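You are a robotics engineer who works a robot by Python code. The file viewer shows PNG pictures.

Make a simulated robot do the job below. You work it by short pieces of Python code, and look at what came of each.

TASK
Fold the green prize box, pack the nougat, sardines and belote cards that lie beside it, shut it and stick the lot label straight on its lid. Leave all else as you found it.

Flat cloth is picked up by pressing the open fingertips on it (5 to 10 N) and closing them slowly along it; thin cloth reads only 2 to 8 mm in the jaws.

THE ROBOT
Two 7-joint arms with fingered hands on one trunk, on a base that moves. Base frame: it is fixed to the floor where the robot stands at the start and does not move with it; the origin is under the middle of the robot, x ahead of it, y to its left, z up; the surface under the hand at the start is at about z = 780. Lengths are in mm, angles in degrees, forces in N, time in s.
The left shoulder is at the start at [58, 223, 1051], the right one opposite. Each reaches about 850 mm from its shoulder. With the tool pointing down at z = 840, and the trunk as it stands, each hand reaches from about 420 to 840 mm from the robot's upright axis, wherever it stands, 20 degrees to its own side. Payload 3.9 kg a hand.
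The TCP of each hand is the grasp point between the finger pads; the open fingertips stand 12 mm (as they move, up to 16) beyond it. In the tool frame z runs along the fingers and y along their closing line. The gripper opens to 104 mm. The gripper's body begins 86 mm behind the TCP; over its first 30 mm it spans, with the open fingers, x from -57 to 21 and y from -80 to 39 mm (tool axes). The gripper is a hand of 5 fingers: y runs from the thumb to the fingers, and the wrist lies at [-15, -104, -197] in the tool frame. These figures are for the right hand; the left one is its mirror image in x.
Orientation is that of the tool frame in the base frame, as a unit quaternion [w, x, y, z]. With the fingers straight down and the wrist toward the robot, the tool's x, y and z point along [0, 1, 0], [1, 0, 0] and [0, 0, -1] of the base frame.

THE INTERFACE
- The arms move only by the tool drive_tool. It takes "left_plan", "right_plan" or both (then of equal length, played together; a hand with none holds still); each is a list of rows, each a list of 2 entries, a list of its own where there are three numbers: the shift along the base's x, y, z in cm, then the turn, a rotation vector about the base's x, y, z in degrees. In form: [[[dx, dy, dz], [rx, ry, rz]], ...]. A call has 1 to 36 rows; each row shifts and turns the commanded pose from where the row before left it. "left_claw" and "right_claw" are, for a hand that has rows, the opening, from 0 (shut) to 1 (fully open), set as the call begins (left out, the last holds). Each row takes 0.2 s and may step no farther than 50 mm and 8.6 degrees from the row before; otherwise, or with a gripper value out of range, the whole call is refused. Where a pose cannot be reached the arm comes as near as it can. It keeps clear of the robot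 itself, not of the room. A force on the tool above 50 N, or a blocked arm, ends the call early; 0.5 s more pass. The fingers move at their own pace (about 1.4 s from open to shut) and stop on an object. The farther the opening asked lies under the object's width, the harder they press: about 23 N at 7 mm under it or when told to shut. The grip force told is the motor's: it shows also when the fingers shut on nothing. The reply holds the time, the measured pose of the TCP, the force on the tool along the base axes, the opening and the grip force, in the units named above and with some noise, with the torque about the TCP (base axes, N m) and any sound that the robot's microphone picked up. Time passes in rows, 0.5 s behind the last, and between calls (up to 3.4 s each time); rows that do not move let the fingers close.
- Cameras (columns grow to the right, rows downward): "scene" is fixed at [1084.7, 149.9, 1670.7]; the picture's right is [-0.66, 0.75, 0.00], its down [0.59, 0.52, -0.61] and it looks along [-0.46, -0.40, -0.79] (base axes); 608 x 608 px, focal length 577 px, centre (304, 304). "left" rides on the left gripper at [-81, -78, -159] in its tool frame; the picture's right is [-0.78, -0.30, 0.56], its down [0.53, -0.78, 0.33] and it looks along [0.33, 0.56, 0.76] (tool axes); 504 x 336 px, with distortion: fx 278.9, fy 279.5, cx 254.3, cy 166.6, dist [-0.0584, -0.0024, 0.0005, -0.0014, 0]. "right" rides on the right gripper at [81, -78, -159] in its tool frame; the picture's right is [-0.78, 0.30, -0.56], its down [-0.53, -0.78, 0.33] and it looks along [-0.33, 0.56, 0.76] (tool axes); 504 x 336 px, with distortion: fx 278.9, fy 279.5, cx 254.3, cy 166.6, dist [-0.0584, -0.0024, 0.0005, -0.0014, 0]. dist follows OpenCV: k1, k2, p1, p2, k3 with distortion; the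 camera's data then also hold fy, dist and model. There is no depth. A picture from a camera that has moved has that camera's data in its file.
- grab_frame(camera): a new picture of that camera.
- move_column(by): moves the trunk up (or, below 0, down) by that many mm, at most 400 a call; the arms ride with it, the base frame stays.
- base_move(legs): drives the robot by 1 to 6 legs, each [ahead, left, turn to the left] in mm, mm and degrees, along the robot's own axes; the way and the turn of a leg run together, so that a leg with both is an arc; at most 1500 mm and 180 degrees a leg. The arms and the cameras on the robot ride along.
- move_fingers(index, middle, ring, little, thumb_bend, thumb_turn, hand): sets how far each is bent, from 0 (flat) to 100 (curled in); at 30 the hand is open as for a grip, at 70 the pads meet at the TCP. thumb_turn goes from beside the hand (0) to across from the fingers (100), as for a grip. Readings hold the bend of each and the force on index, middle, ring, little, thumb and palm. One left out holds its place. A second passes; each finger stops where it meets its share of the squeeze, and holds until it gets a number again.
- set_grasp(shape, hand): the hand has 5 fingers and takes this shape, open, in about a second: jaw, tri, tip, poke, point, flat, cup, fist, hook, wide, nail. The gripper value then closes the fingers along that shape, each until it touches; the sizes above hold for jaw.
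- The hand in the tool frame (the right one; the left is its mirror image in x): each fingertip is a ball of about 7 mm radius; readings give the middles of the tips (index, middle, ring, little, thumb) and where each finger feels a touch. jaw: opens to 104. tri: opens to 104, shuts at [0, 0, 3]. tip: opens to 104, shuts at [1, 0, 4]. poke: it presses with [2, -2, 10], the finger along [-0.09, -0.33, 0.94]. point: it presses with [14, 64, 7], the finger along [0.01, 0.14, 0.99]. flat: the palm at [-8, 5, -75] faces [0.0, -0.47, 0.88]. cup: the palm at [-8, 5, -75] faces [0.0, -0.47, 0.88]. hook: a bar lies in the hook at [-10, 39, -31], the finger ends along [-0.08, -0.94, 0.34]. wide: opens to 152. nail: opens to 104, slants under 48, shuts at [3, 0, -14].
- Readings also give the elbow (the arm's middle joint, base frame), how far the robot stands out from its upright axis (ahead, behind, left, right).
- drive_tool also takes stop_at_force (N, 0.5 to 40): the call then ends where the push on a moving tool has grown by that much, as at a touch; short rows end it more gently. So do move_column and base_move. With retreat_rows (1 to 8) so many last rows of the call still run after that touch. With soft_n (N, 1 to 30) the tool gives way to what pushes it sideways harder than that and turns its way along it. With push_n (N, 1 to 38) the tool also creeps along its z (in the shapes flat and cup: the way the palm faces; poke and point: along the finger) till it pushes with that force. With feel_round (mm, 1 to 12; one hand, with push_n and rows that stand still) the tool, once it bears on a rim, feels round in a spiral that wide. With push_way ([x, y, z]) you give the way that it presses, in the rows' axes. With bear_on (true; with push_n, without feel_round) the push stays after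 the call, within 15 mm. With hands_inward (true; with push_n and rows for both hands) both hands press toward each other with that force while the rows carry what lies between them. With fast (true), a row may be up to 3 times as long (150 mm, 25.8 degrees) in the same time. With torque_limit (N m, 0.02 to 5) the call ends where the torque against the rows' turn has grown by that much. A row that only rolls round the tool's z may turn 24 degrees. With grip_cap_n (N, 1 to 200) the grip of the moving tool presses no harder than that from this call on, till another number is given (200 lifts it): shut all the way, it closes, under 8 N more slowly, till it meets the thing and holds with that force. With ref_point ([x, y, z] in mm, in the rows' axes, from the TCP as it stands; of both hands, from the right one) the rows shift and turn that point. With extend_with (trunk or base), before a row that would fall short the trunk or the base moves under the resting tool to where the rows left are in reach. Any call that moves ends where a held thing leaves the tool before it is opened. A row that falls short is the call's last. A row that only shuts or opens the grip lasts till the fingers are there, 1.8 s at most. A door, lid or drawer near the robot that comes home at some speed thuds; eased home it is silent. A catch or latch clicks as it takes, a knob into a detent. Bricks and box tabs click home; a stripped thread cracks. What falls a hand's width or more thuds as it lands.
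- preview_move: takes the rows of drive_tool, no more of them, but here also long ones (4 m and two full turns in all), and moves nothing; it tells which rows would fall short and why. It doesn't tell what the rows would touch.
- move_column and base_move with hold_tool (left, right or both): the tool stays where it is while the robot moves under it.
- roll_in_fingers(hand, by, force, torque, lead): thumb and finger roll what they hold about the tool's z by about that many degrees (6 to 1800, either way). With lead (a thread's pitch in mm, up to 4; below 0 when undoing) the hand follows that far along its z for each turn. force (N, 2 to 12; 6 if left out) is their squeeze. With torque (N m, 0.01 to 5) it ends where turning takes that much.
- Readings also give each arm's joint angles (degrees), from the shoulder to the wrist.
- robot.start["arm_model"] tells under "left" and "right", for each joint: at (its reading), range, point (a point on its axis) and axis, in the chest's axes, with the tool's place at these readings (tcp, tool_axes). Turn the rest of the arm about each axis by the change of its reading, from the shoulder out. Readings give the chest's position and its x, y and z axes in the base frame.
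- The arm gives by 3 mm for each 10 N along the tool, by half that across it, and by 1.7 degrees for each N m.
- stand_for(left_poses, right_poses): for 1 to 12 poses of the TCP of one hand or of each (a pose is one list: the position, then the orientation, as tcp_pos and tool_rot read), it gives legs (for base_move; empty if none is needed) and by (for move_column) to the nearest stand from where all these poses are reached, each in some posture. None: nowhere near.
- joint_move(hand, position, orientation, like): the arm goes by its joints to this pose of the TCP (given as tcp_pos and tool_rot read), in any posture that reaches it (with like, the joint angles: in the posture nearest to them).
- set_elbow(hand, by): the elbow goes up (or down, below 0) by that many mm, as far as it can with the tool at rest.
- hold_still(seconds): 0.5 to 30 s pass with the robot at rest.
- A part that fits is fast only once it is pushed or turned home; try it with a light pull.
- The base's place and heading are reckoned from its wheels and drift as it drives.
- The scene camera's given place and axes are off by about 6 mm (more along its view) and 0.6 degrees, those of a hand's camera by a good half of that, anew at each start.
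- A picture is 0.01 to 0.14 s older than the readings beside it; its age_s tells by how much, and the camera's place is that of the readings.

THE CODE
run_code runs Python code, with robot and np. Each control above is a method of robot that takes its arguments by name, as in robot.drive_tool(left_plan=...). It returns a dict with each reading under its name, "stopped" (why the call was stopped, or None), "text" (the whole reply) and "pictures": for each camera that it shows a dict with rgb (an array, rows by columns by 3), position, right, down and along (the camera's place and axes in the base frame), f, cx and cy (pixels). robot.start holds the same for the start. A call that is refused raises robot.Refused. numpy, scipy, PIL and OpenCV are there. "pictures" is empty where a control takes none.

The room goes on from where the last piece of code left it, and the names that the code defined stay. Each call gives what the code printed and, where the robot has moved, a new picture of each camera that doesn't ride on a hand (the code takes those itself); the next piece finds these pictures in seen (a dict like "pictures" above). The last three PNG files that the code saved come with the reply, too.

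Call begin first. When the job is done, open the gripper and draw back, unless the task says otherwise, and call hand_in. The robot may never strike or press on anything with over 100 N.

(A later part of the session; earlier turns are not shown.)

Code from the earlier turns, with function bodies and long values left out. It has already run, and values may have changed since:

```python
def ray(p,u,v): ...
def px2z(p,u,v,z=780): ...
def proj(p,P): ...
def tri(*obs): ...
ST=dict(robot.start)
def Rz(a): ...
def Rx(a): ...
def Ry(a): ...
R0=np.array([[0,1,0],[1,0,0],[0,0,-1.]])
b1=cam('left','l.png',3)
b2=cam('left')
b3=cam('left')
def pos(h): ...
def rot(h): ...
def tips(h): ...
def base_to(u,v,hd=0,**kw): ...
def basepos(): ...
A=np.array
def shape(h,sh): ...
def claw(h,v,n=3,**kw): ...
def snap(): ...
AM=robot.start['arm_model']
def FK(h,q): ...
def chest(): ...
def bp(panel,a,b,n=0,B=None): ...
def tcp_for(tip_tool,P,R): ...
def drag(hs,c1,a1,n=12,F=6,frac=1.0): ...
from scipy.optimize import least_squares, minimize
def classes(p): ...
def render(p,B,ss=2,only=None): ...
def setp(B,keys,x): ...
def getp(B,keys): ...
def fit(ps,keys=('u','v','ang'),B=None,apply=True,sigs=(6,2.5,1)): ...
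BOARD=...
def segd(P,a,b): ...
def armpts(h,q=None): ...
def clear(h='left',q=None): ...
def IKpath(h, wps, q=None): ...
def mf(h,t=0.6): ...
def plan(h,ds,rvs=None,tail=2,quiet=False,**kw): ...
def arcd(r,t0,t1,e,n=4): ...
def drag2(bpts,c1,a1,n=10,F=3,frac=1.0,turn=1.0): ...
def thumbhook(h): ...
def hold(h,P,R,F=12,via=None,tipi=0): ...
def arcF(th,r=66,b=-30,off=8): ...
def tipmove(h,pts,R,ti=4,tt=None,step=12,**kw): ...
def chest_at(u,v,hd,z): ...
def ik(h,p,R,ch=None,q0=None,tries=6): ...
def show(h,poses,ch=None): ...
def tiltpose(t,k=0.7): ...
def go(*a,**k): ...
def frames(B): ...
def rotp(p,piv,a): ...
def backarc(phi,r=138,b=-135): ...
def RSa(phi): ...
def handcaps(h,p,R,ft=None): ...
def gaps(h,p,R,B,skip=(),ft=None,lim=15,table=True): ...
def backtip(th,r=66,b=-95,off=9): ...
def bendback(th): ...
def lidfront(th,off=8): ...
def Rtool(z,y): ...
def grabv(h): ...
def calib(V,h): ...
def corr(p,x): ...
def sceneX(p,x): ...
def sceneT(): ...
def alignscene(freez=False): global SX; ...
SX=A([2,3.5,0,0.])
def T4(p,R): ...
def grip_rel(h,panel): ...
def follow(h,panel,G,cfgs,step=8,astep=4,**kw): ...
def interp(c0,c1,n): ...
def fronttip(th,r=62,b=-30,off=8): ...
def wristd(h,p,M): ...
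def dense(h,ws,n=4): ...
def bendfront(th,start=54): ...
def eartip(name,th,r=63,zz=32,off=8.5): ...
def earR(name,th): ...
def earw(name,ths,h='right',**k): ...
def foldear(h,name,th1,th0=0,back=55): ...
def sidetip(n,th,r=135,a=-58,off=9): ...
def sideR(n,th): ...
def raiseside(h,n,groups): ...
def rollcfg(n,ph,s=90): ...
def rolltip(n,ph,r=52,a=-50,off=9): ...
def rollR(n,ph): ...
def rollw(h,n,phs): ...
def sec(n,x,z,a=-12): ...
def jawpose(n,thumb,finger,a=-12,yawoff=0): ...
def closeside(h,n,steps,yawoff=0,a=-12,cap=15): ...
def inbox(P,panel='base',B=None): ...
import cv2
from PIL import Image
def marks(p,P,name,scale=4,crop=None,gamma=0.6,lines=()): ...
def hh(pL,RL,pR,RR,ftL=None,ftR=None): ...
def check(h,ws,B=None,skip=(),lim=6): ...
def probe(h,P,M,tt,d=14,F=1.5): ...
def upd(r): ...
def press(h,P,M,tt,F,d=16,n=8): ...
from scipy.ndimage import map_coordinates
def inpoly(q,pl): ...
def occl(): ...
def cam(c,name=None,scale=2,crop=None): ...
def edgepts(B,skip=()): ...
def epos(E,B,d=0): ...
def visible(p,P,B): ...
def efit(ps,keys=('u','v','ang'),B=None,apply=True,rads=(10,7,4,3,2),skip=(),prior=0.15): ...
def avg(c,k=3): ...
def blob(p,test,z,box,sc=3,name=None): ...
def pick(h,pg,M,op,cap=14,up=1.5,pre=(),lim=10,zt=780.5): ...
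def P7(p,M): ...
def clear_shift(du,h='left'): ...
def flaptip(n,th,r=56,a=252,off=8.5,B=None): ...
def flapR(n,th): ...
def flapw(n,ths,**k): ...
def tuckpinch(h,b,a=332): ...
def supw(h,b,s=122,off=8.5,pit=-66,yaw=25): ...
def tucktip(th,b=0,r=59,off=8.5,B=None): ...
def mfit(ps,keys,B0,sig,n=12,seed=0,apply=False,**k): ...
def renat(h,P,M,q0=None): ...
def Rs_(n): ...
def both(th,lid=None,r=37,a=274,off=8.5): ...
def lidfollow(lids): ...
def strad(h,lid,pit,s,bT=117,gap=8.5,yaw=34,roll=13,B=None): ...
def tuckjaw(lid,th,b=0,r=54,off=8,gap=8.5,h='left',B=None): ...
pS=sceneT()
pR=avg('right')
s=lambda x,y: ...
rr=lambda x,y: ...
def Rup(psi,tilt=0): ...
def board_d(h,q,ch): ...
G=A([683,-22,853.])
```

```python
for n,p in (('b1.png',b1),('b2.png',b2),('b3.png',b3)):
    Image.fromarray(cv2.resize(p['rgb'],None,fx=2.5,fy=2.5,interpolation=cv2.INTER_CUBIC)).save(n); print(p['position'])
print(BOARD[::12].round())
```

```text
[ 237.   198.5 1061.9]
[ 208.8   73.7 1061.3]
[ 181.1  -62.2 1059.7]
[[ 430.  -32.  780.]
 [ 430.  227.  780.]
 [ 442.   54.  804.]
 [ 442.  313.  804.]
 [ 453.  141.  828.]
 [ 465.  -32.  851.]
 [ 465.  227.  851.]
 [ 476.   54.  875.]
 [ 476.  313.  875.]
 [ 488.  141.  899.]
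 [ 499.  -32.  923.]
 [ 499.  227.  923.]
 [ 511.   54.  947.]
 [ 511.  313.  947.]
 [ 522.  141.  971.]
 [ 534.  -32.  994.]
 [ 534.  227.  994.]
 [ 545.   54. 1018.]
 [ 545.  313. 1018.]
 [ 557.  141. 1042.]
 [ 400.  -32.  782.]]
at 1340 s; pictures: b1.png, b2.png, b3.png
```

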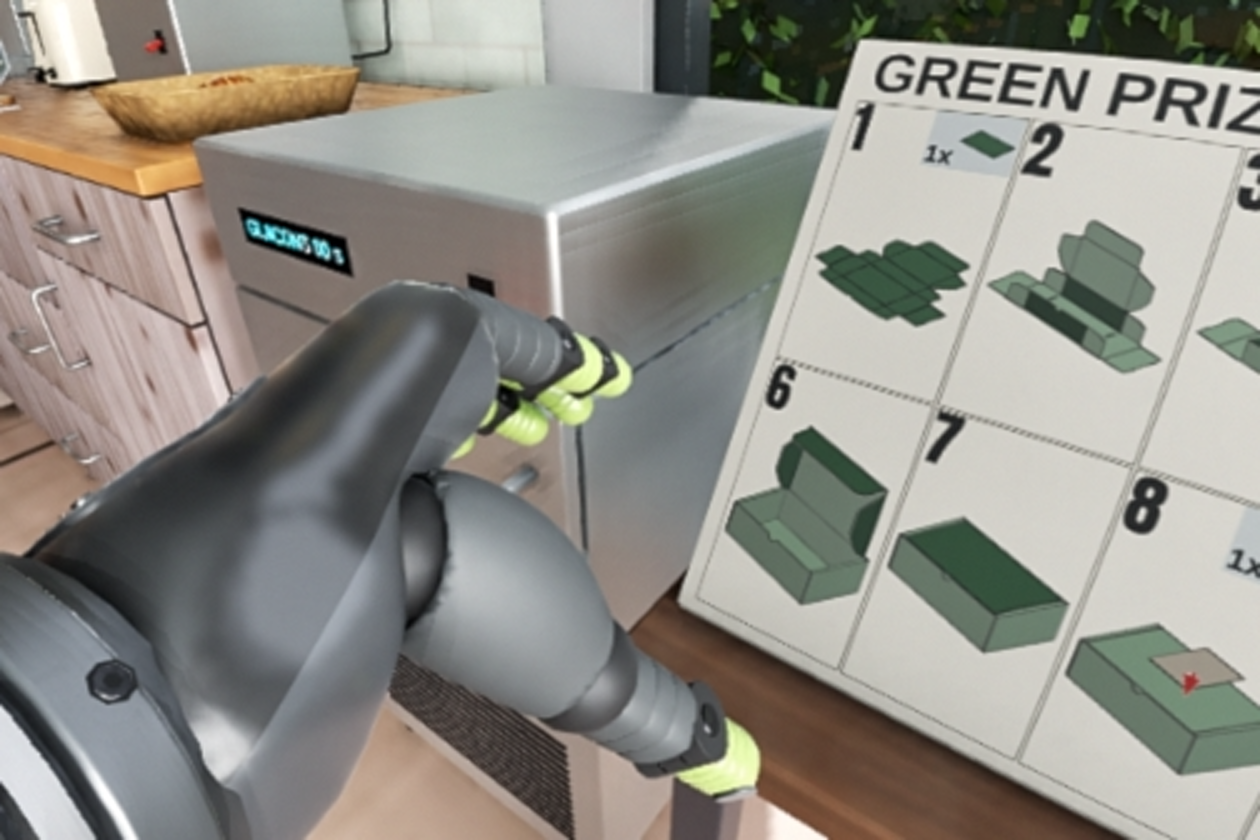

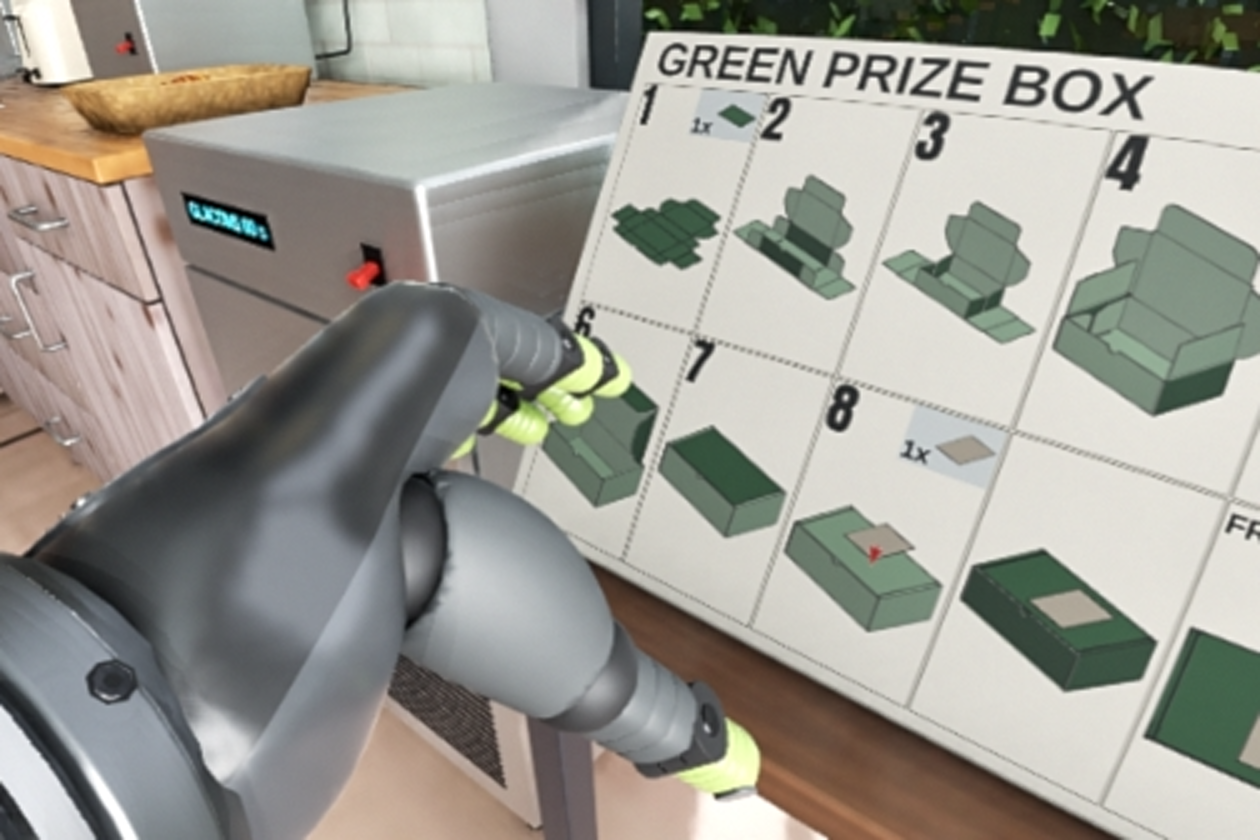

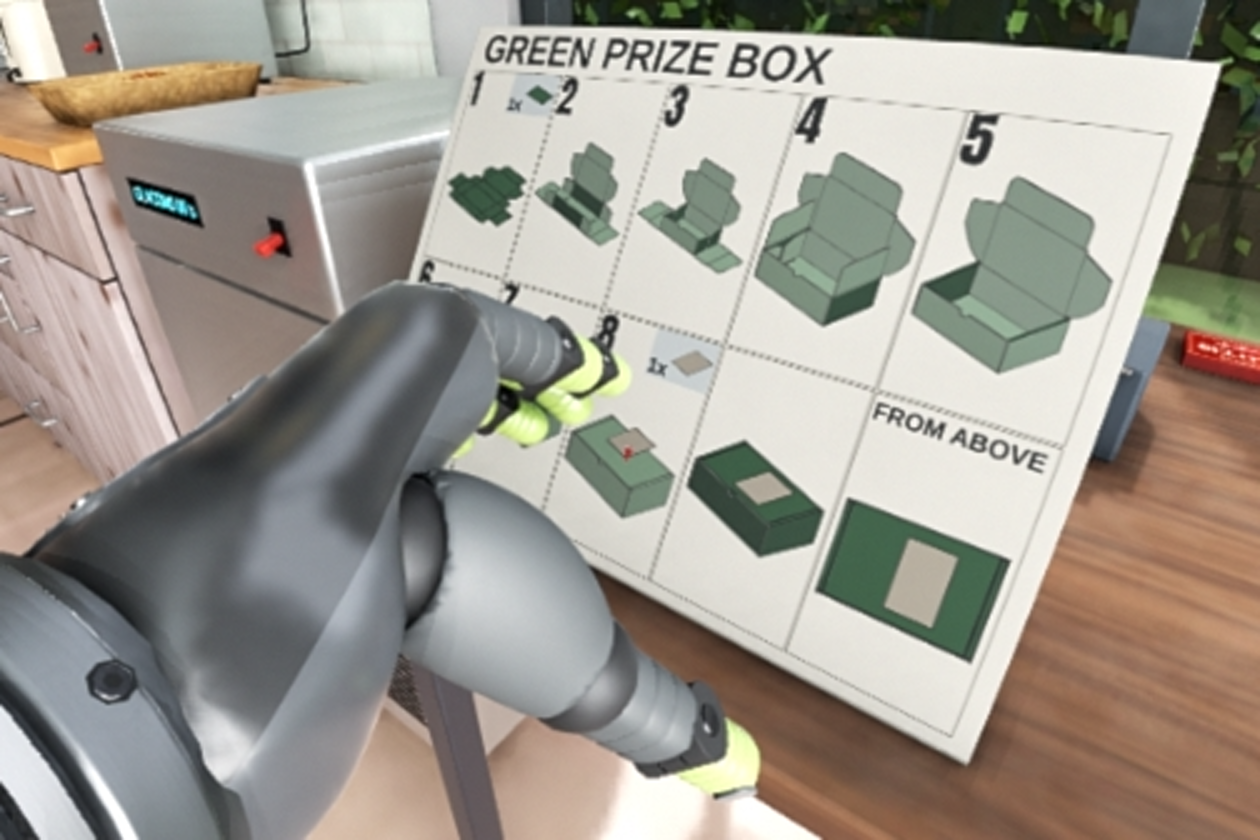

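```python
def edgeline(p,a,b,w=2.5,n=24,t0=0.15,t1=0.85,ch=None):
    im=p['rgb'].astype(np.float32); g=im.mean(-1) if ch is None else im[...,ch]
    a=A(a,float); b=A(b,float); d=(b-a)/np.linalg.norm(b-a); nn=A([-d[1],d[0]]); s=np.arange(-w,w+.01,0.25); out=[]
    for t in np.linspace(t0,t1,n):
        c=a+(b-a)*t; S=c+nn*s[:,None]; V=map_coordinates(g,[S[:,1],S[:,0]],order=1)
        G=np.gradient(V); sg=np.sign(V[-1]-V[0]); W=np.maximum(G*sg,0)**2
        out.append(c+nn*(W*s).sum()/W.sum())
    return A(out)
def rays2(p,uv):
    Rm=np.c_[p['right'],p['down'],p['along']]; D=A([Rm.T@ray(p,*q) for q in uv]); return D[:,:2]/D[:,2:]
def quad(p,C,**k):
    L=[]
    for i in range(4):
        X=rays2(p,edgeline(p,C[i],C[(i+1)%4],**k)); m=X.mean(0); d=np.linalg.svd(X-m)[2][0]; L.append(np.r_[-d[1],d[0],d[1]*m[0]-d[0]*m[1]])
    return A([(lambda x:x[:2]/x[2])(np.cross(L[i-1],L[i])) for i in range(4)])
f=lambda L:[(x/2.5-.3,y/2.5-.3) for x,y in L]
Qb=quad(b3,f([(848,498),(1008,561),(971,661),(818,591)])); Ql=quad(b3,f([(908,538),(957,557),(933,629),(885,608)]))
H=cv2.getPerspectiveTransform(np.float32(Qb*100),np.float32([[-122,81],[122,81],[122,-81],[-122,-81]]))
X=cv2.perspectiveTransform(np.float32(Ql*100)[None],H)[0]; print(X.round(1),X.mean(0))
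Image.fromarray(cv2.resize(b3['rgb'][160:275,265:415],None,fx=7,fy=7,interpolation=cv2.INTER_LANCZOS4)).save('b.png')
Image.fromarray(cv2.resize(b2['rgb'][190:290,305:475],None,fx=7,fy=7,interpolation=cv2.INTER_LANCZOS4)).save('b2.png')
```

```text
[[-16.8  56.1]
 [ 56.1  55.9]
 [ 55.8 -56.6]
 [-16.8 -57.1]] [19.6 -0.4]
at 1340 s; pictures: b.png, b2.png
```

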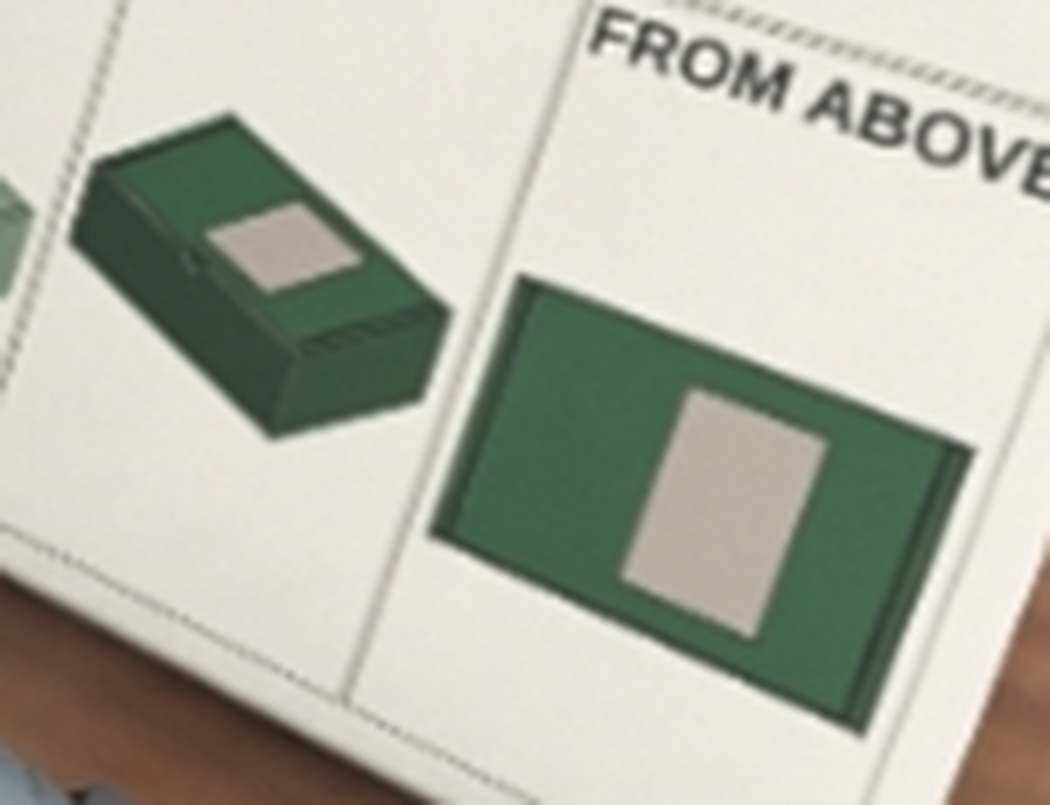

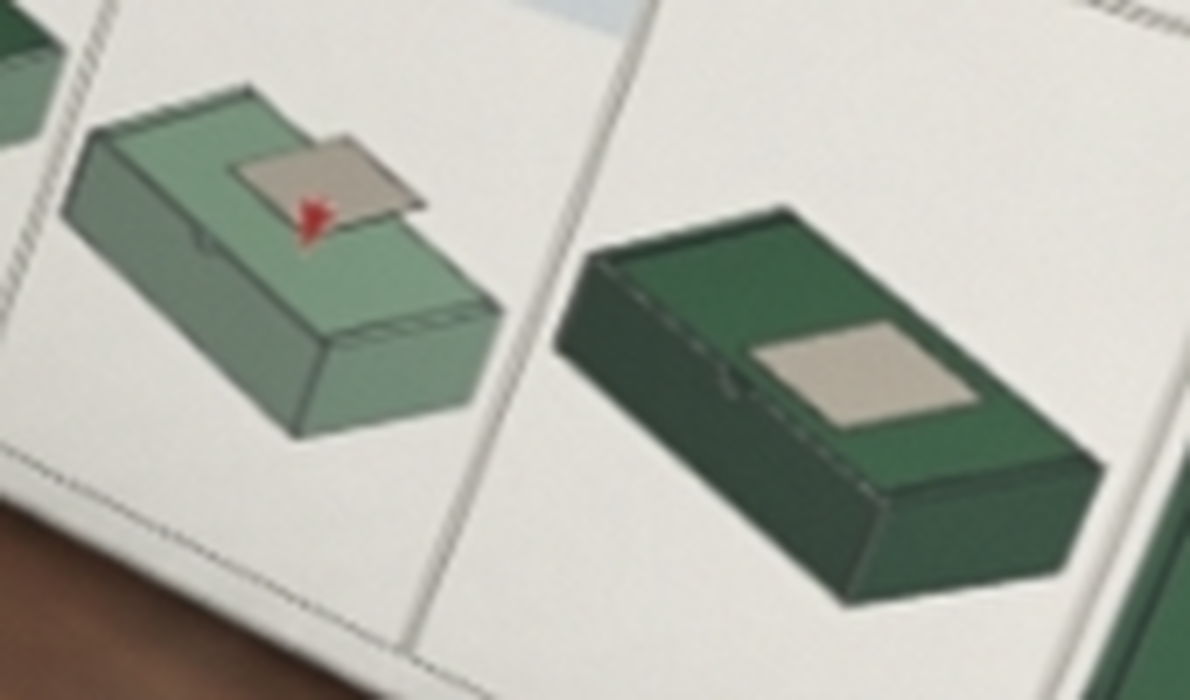

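```python
G=A([682,-18,853.])
def Rlab(psi,tilt): return Ry(tilt)@Rup(psi)
for ub,vb,hd,cz in [(0,-150,0,1200),(50,-150,0,1200),(50,-200,0,1200),(60,-260,15,1200),(60,-330,25,1200),(60,-150,0,1130),(60,-260,15,1130)]:
    ch=chest_at(ub-12,vb,hd,cz); print(ub,vb,hd,cz)
    for P,M in [(G-A([60,50,0]),Rup(42)),(G,Rup(42)),(G+A([-30,-120,100]),Rup(42))]:
        e,q,el=ik('right',P,M,ch,[64,5,-70,60,35,-45,-145],tries=2); print('    ',round(e),q.round().astype(int).tolist(),el.round(),board_d('right',q,ch))
print('place')
for ub,vb,hd,cz in [(0,-520,0,1200),(-60,-520,0,1200),(-60,-600,0,1200),(-60,-520,0,1130)]:
    ch=chest_at(ub-12,vb,hd,cz); print(ub,vb,hd,cz)
    for P,M in [(A([465,-560,900.]),Rlab(47,20)),(A([465,-560,980.]),Rlab(47,0))]:
        e,q,el=ik('right',P,M,ch,[64,5,-70,60,35,-45,-145],tries=2); print('    ',round(e),q.round().astype(int).tolist(),el.round())
```

```text
0 -150 0 1200
     0 [58, 13, -76, 70, 35, -31, -154] [ 283. -425. 1011.] 90
     0 [67, -4, -85, 39, 60, -20, -171] [ 310. -330. 1052.] 95
     0 [66, 24, -71, 80, 52, -39, -165] [ 293. -485. 1059.] 157
50 -150 0 1200
     0 [52, 17, -74, 83, 24, -38, -146] [ 310. -447.  990.] 90
     0 [59, 4, -77, 60, 34, -31, -154] [ 341. -373. 1015.] 95
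     0 [63, 28, -72, 93, 43, -43, -154] [ 326. -510. 1050.] 157
50 -200 0 1200
     0 [53, 9, -75, 77, 21, -39, -144] [ 318. -452.  987.] 90
     0 [60, -5, -77, 50, 33, -29, -154] [ 341. -371. 1021.] 95
     0 [63, 21, -72, 89, 38, -46, -151] [ 341. -519. 1043.] 157
60 -260 15 1200
     0 [48, 16, -69, 85, 10, -48, -133] [ 373. -477.  973.] 90
     0 [56, 5, -70, 61, 18, -38, -138] [ 392. -407. 1003.] 95
     0 [57, 30, -66, 99, 26, -54, -138] [ 404. -546. 1028.] 157
60 -330 25 1200
     0 [48, 16, -67, 82, 5, -52, -126] [ 407. -486.  974.] 90
     0 [57, 6, -68, 57, 13, -40, -131] [ 417. -417. 1007.] 95
     0 [55, 30, -63, 99, 20, -60, -131] [ 444. -555. 1023.] 157
60 -150 0 1130
     0 [57, 19, -73, 94, 28, -48, -144] [ 335. -462.  945.] 90
     0 [63, 7, -74, 73, 35, -41, -151] [ 363. -394.  965.] 95
     0 [68, 30, -68, 100, 47, -52, -153] [ 346. -517. 1005.] 157
60 -260 15 1130
     0 [54, 18, -69, 93, 17, -57, -133] [ 398. -483.  932.] 90
     0 [62, 8, -70, 71, 23, -47, -138] [ 413. -420.  959.] 95
     0 [64, 31, -64, 104, 34, -62, -138] [ 423. -546.  992.] 157
place
0 -520 0 1200
     0 [57, 45, -73, 114, 61, -49, -155] [ 218. -959. 1055.]
     0 [57, 49, -71, 126, 39, -48, -146] [ 206. -974. 1064.]
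-60 -520 0 1200
     0 [57, 39, -68, 100, 68, -51, -167] [ 177. -932. 1045.]
     0 [61, 45, -71, 113, 48, -44, -155] [ 170. -957. 1071.]
-60 -600 0 1200
     0 [60, 27, -71, 96, 60, -53, -157] [ 210. -955. 1034.]
     0 [61, 31, -72, 109, 39, -51, -148] [ 208. -973. 1047.]
-60 -520 0 1130
     0 [62, 39, -63, 105, 72, -60, -163] [ 188. -936.  997.]
     0 [67, 44, -65, 116, 56, -53, -156] [ 182. -957. 1024.]
at 1340 s; pictures: none, as the robot has not moved
```

```python
PL=A([370,-330,1080.]); ML=Ry(-35)@R0
if check('left',[(pos('left')+A([0,30,60]),rot('left')),(PL,ML)]): go(left=[(pos('left')+A([0,30,60]),rot('left')),(PL,ML)],step=35,tail=1)
PR=A([560,-640,1080.]); MR=Rup(27)
e,q,el=ik('right',PR,MR,q0=[57,35,-68,100,30,-55,-138]); print(e,q.round(),el.round())
ws=[(A([600,-640,1080.]),rot('right')),(PR,MR)]
qq=IKpath('right',ws)
print(check('right',ws), hh(pos('left'),rot('left'),PR,MR))
```

```text
left left hand would fall short: row 2 (row 2: joint 4 at its end (1 is at the shoulder); short by 114.0 mm and 6.0 degrees; the last pose is in reach with the trunk moved by -250.0 mm; with extend_with the robot looks for a place from which the rows are in reach)
0.004271283484884798 [  65.   48.  -61.  118.   46.  -64. -139.] [ 234. -971. 1106.]
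right q [ 89.  25. -67.  51. 109. -83. -52.] err 0 elbow [ 326. -861. 1194.] board 611
right q [  87.   52.  -88.  118.   47.  -52. -126.] err 0 elbow [ 238. -985. 1185.] board 609
right every row is in reach
True (126, 'f0a', 'palm3')
at 1340 s; pictures: scene
```

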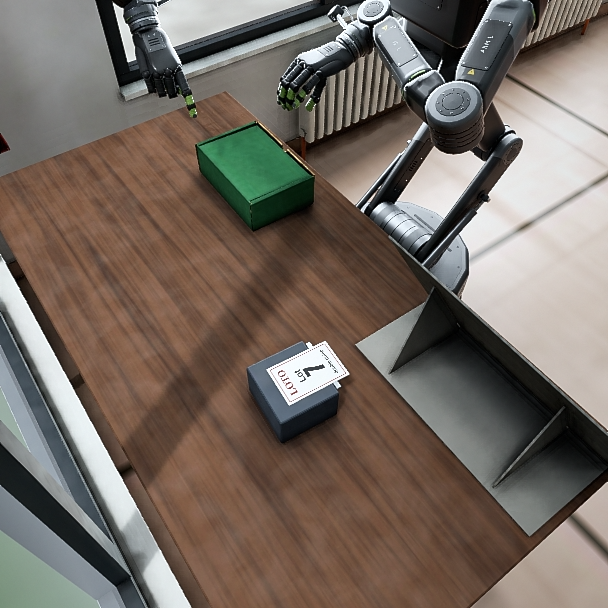

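```python
wsL=[(A([420,-330,980.]),Ry(-45)@R0),(A([400,-150,950.]),Rz(15)@Ry(-30)@R0),(A([290,-130,860.]),Rz(20)@Ry(-10)@R0)]
print([wristd('left',*w) for w in wsL]); qq=IKpath('left',wsL); print(check('left',wsL))
```

```text
[244, 260, 251]
left q [  63.   60. -102.  142.  -31.  -86.   99.] err 0 elbow [ 174.  -20. 1107.] board 313
left q [ 67.  89. -99. 139. -11. -64. 103.] err 0 elbow [  38.   34. 1185.] board 156
left q [  60.   97. -107.  141.   -5.  -59.  105.] err 0 elbow [  -3.   34. 1203.] board 167
left every row is in reach
True
at 1340 s; pictures: scene
```

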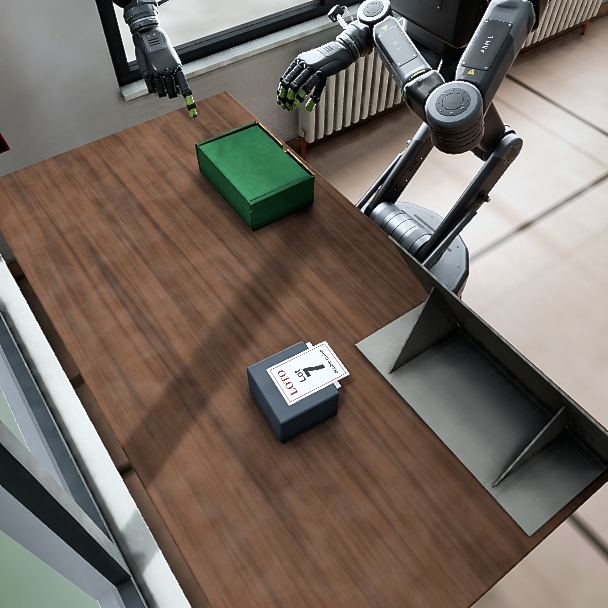

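```python
go(left=wsL,step=35,tail=1); print(ST['left_joint angles'])
if check('right',ws): go(right=ws,step=35,tail=1)
print(ST['right_joint angles'])
shape('right','tri'); claw('right',0.25,n=6); print(A(ST['right_fingertips']))
cam('right','r.png');
```

```text
left p [ 290.7 -129.2  859.2] F [-0.   0.1  0.5] op 60.0 ff [0.0, 0.0, 0.0, 0.0, 0.1, 0.0] elb [  -4.   34. 1206.]
[57.8, 96.7, -104.6, 140.7, -4.4, -58.7, 105.3]
right every row is in reach
right p [ 562.2 -639.2 1078.5] F [-0.2 -0.3 -0.2] op 28.2 ff [0.1, 0.1, 0.0, 0.0, 0.0, 0.0] elb [ 239. -986. 1186.]
[88.7, 51.8, -89.1, 117.5, 48.5, -51.5, -126.5]
[[  9.1  20.8   4.3]
 [ -9.1  20.    4.3]
 [-25.4  -6.7 -55.2]
 [-36.9  -8.8 -61.1]
 [  0.  -21.1   3.1]]
at 1354 s; pictures: scene, r.png
```

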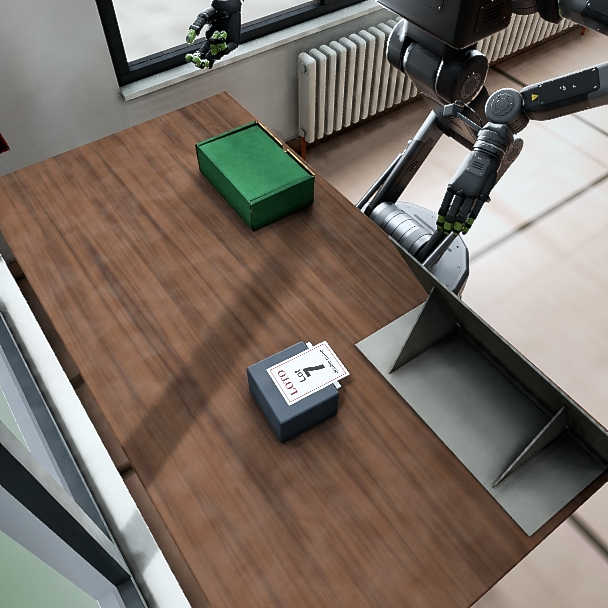

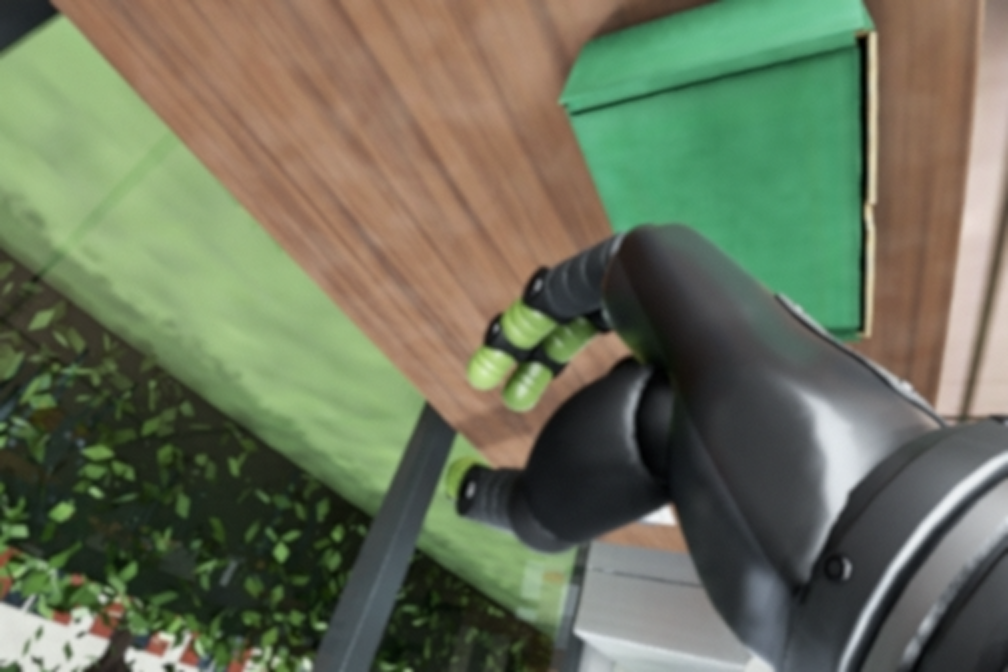

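```python
r=upd(robot.base_move(legs=[[0,0,14.5]])); print(r['stopped'],basepos())
base_to(55,-262,15)
print('clear',clear('left'),clear('right'))
pS=cam('scene','s.png',1); pR=cam('right','r.png'); pL=cam('left','l.png')
```

```text
None (array([   4.2, -518.1]), 15.1)
left p [235.6 191.1 859.6] F [-0.3  0.9  0. ] op 60.0 ff [0.0, 0.1, 0.0, 0.1, 0.0, 0.1] elb [ -90.  275. 1204.]
right p [ 628.1 -234.7 1078.4] F [-0.3  0.5 -0.1] op 25.5 ff [0.0, 0.0, 0.0, 0.0, 0.0, 0.1] elb [ 402. -652. 1188.]
(array([  54.2, -261.1]), 15.1)
clear 211 215
at 1357 s; pictures: scene, s.png, r.png, l.png
```

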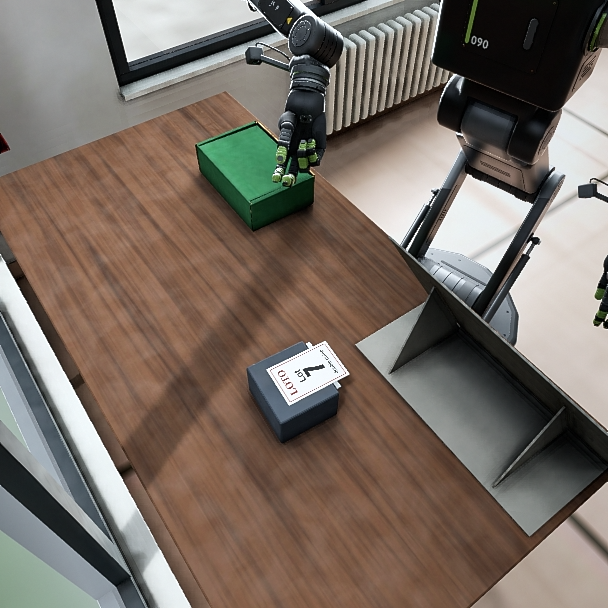

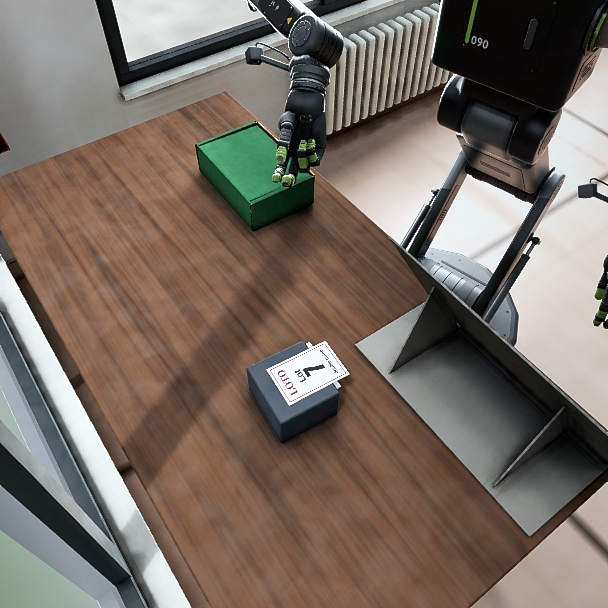

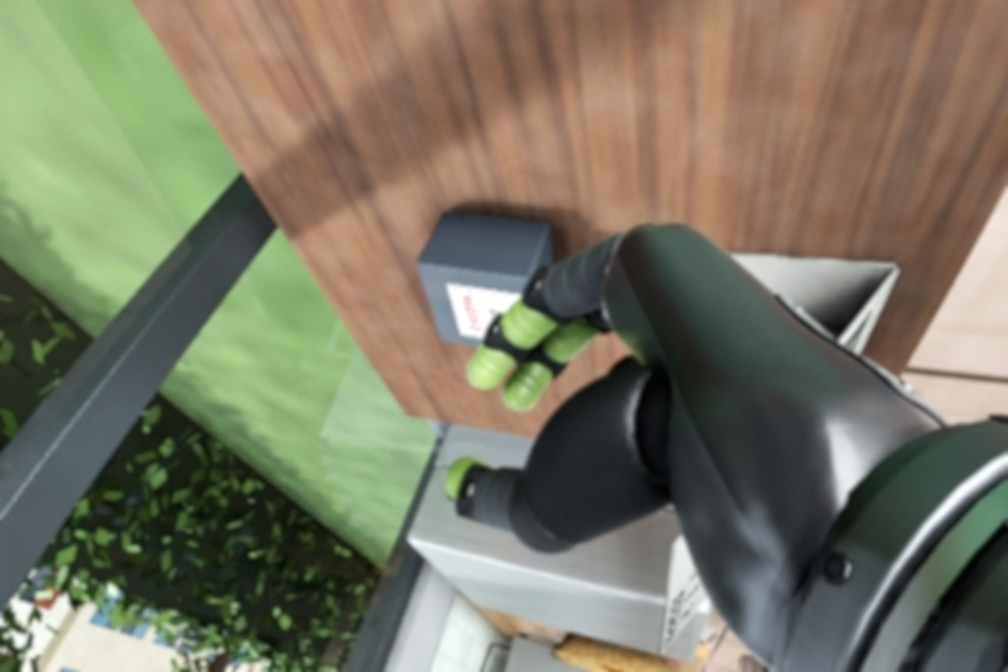

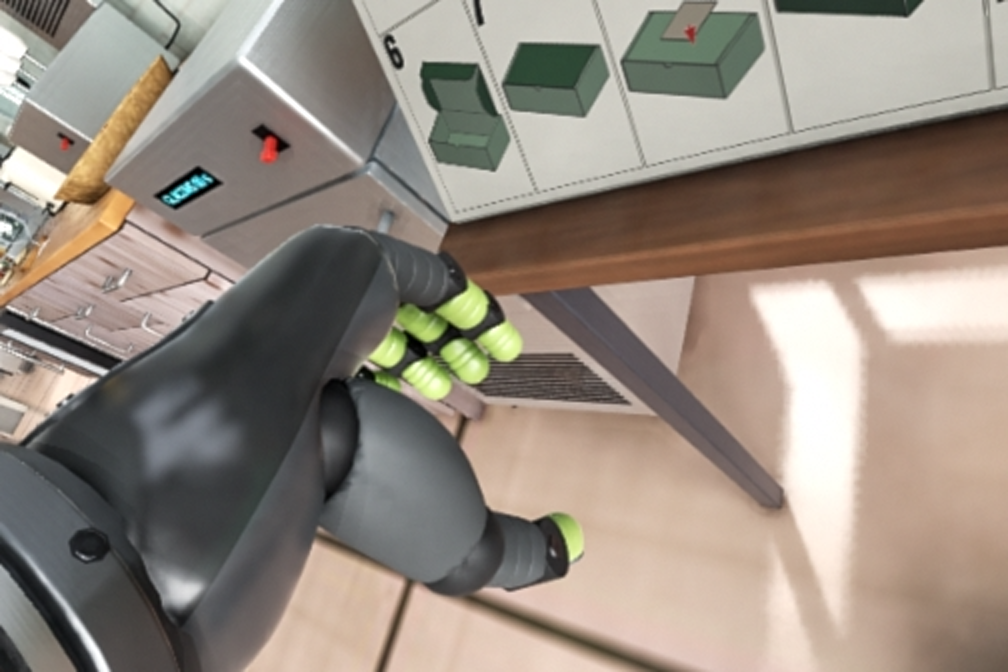

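```python
V=[]
for i,(P,M) in enumerate([(A([625,-120,990.]),Rup(50)),(A([620,-110,900.]),Rup(45)),(A([625,-90,855.]),Rup(40))]):
    if not check('right',[(P,M)]): break
    go(right=(P,M),step=30,tail=2); print(ST['right_joint angles'],clear('right'))
    p=avg('right'); V.append(p)
    C=A([[672.8,-39.2,853],[788,-51,853],[795,27,853],[679.5,38,853]])
    marks(p,C,'r%d.png'%i,3,crop=(100,60,400,300),gamma=1.0)
```

```text
right every row is in reach
right p [ 623.5 -120.5  990.2] F [-0.2  0.1  0.7] op 25.5 ff [0.1, 0.1, 0.0, 0.0, 0.1, 0.0] elb [ 438. -556. 1134.]
[78.7, 33.7, -92.3, 102.6, 36.3, -43.8, -124.8] 120
right every row is in reach
right p [ 620.2 -107.6  898.3] F [-0.   0.1  0. ] op 25.5 ff [0.1, 0.0, 0.0, 0.0, 0.0, 0.0] elb [ 423. -531. 1071.]
[66.6, 27.5, -92.1, 94.5, 19.3, -43.8, -115.5] 131
right every row is in reach
right p [626.1 -93.4 855.5] F [-0.1 -0.2 -0.3] op 25.5 ff [0.0, 0.1, 0.0, 0.1, 0.0, 0.0] elb [ 417. -496. 1041.]
  off target right [ 1.1 -3.4  0.5] 0.3
[61.2, 20.9, -91.0, 85.9, 11.8, -45.6, -110.1] 105
at 1364 s; pictures: scene, r0.png, r1.png, r2.png
```

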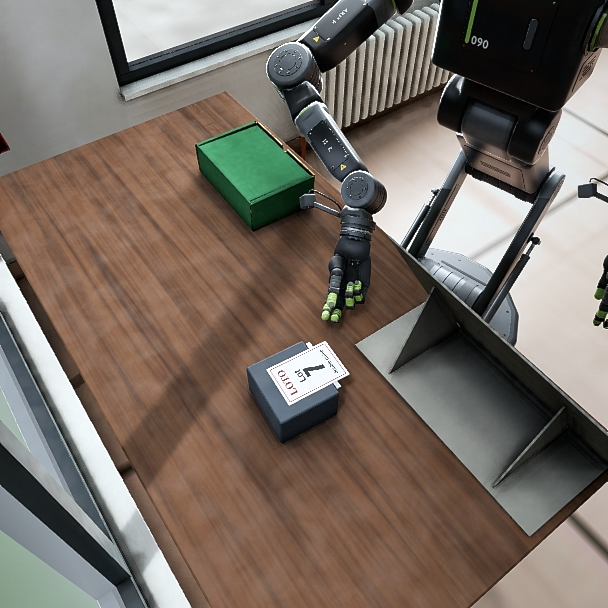

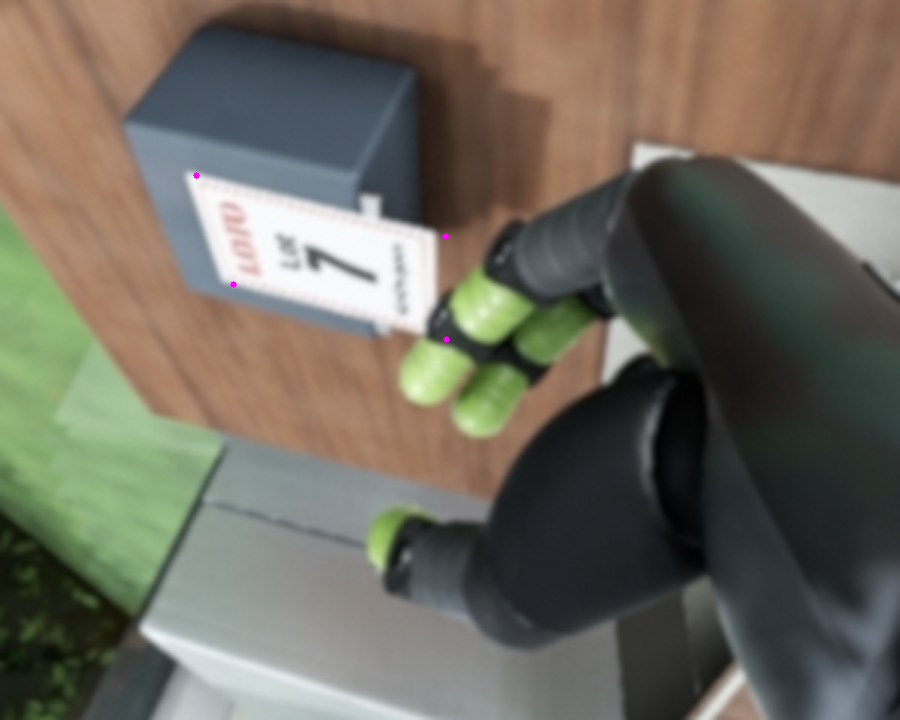

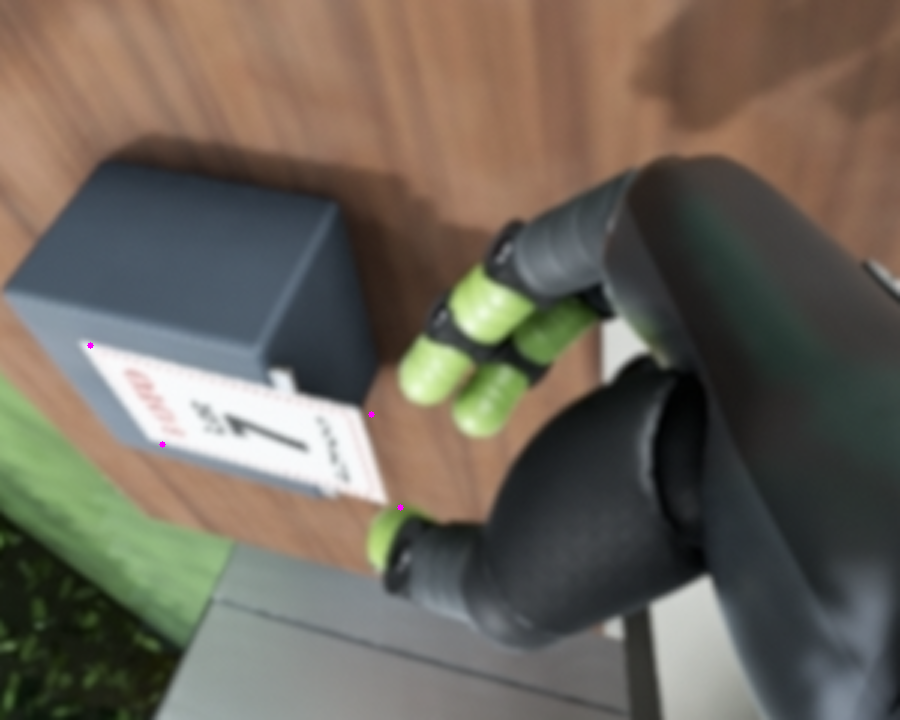

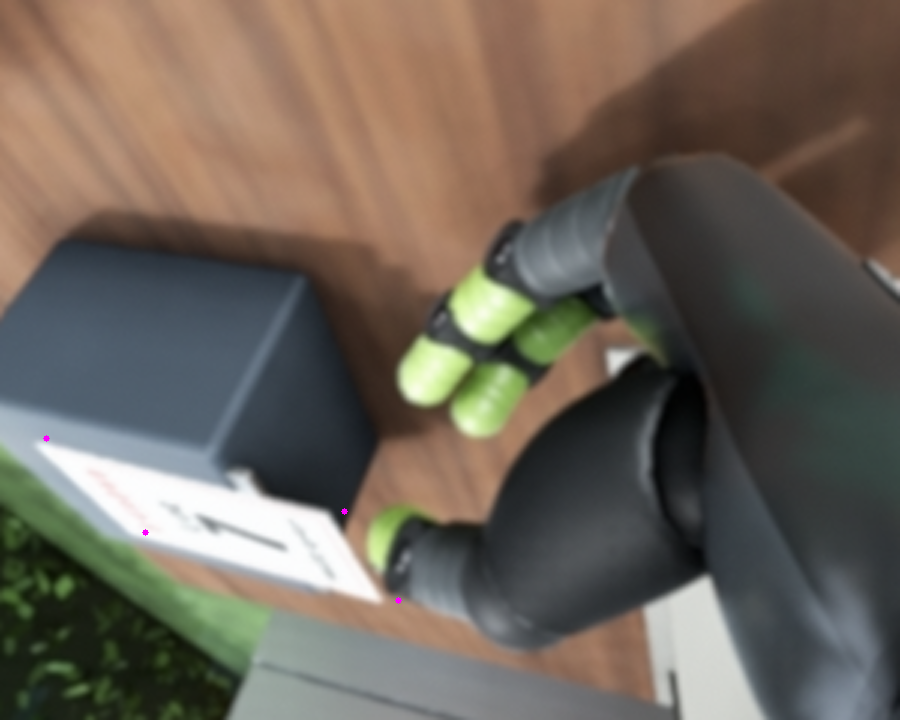

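```python
def labC(x):
    u,v,z,yaw,pit,rol,L,W=x; M=Rz(yaw)@Ry(pit)@Rx(rol)
    return A([A([u,v,z])+M@A([a*L/2,b*W/2,0]) for a,b in [(-1,-1),(1,-1),(1,1),(-1,1)]])
def labfit(ps,x0,free=(0,1,2,3),rads=(7,4,3,2.5),masks=None,prior=0.02,pr=True):
    x=A(x0,float); free=list(free); T=np.linspace(0.08,0.92,16)
    def pts(x,dt=0):
        C=labC(x); return np.vstack([C[i]+(C[(i+1)%4]-C[i])*(T[:,None]+dt) for i in range(4)])
    ims=[cv2.GaussianBlur(p['rgb'].astype(np.float32).min(-1),(0,0),0.6) for p in ps]
    for R_ in rads:
        P=pts(x); P2=pts(x,0.02); data=[]
        for k,(p,im) in enumerate(zip(ps,ims)):
            uv=proj(p,P); t=proj(p,P2)-uv; t/=np.linalg.norm(t,axis=1)[:,None]; n=np.c_[-t[:,1],t[:,0]]; cc=proj(p,x[None,:3])[0]
            n*=np.sign(((uv-cc)*n).sum(1))[:,None]; s=np.arange(-R_,R_+.01,0.25)
            S=uv[:,None]+n[:,None]*s[None,:,None]; Vv=map_coordinates(im,[S[...,1],S[...,0]],order=1,cval=np.nan)
            G=-np.gradient(Vv,axis=1)*4; G=np.nan_to_num(G); g=G.max(1); W=np.maximum(G-0.5*g[:,None],0)
            off=(W*s).sum(1)/(W.sum(1)+1e-9); ok=(g>12)&(np.nan_to_num(Vv).max(1)>170)&np.isfinite(Vv).all(1)
            if masks and masks[k] is not None: ok&=masks[k](P,uv)
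            data.append((ok,uv+n*off[:,None],n))
        xs=x.copy()
        def res(y):
            z=xs.copy(); z[free]=y; Q=pts(z)
            return np.concatenate([((proj(p,Q)-d[1])*d[2]).sum(1)[d[0]] for p,d in zip(ps,data)]+[prior*(y-A(x0,float)[free])])
        r=least_squares(res,x[free],loss='soft_l1',f_scale=0.4); x[free]=r.x
    if pr: print('label',x.round(1),'n',[int(d[0].sum()) for d in data],'med',round(float(np.median(abs(r.fun))),2))
    return x
x0=[738,-8,853,-5.6,0,0,114,76]
XL=labfit(V,x0,(0,1,2,3,6,7)); labfit(V,XL,(0,1,2,3,4,5,6,7))
for p in V: labfit([p],XL,(0,1,3))
pS=sceneT(); XS=labfit([pS],XL,(0,1,3,6,7))
print(labC(XL).round(1))
marks(V[2],list(labC(XL))+list(tips('right')),'r2.png',3,crop=(100,60,400,300),gamma=1.0)
marks(pS,list(labC(XL))+list(tips('right')),'s.png',6,crop=(245,270,385,420),gamma=0.9)
```

```text
label [736.  -11.7 856.6  -5.5   0.    0.  116.1  79.2] n [59, 62, 64] med 0.38
label [736.  -11.7 856.6  -5.3   0.1   0.2 116.3  78.8] n [59, 62, 64] med 0.38
label [736.6 -11.4 856.6  -5.7   0.    0.  116.1  79.2] n [59] med 0.1
label [734.6 -15.3 856.6  -5.7   0.    0.  116.1  79.2] n [63] med 0.28
label [736.5 -10.3 856.6  -5.4   0.    0.  116.1  79.2] n [63] med 0.12
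label [734.1  -4.9 856.6  -5.4   0.    0.  113.6  76.3] n [63] med 0.11
[[674.4 -45.5 856.6]
 [790.  -56.6 856.6]
 [797.6  22.2 856.6]
 [682.   33.3 856.6]]
at 1364 s; pictures: r2.png, s.png
```

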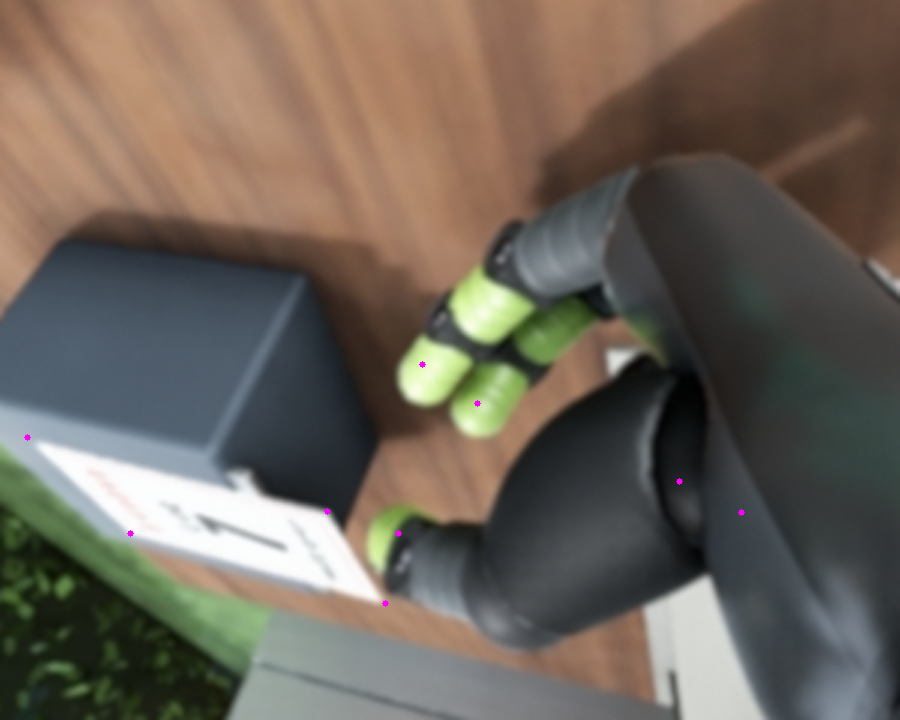

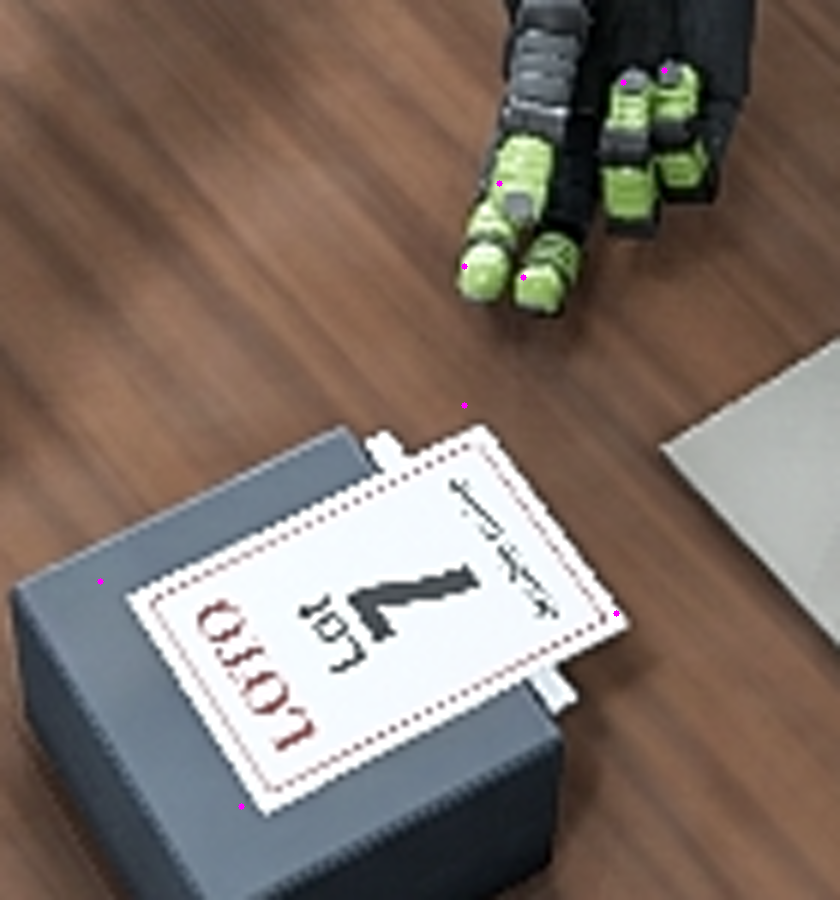

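```python
XL=A([736.2,-10.5,855,-5.5,0,0,114,76]); ML_=Rz(-5.5)
def labp(a,b,n=0,x=None):
    x=XL if x is None else x; return A(x[:3])+Rz(x[3])@Ry(x[4])@Rx(x[5])@A([a,b,n])
MG=Rup(33); G=labp(-50.5,-14); print(G)
def handboard(h,p,M): return min((round(segd(BOARD,a,b+1e-6)-r),n) for n,a,b,r in handcaps(h,p,M))
BOARD=np.vstack([BOARD,np.linspace([430,-32,780],[557,-32,1042],40)])
Pp=labp(-75,-14); print(handboard('right',Pp,MG),handboard('right',G,MG))
claw('right',0.2,n=4); print(A(ST['right_fingertips']))
if check('right',[(Pp,MG),(G,MG)]): go(right=(Pp,MG),step=6,astep=2,stop_at_force=3,tail=2)
pR=avg('right'); pS=sceneT()
marks(pR,list(labC(XL))+list(tips('right')),'r2.png',3,crop=(100,60,400,300),gamma=1.0)
marks(pS,[],'s.png',4,crop=(245,180,445,420),gamma=0.9)
```

```text
[684.6 -19.6 855. ]
(24, 'cuff') (36, 'cuff')
[[  8.8  17.1   4.1]
 [ -9.3  18.3   4. ]
 [-25.4  -6.7 -55.2]
 [-36.1  -8.3 -61.6]
 [  0.2 -18.6   2.8]]
right every row is in reach
right p [659.1 -16.9 854.9] F [ 0.3 -0.9 -0.7] op 20.8 ff [0.0, 0.0, 0.1, 0.1, 0.0, 0.0] elb [ 403. -395. 1037.]
at 1371 s; pictures: scene, r2.png, s.png
```

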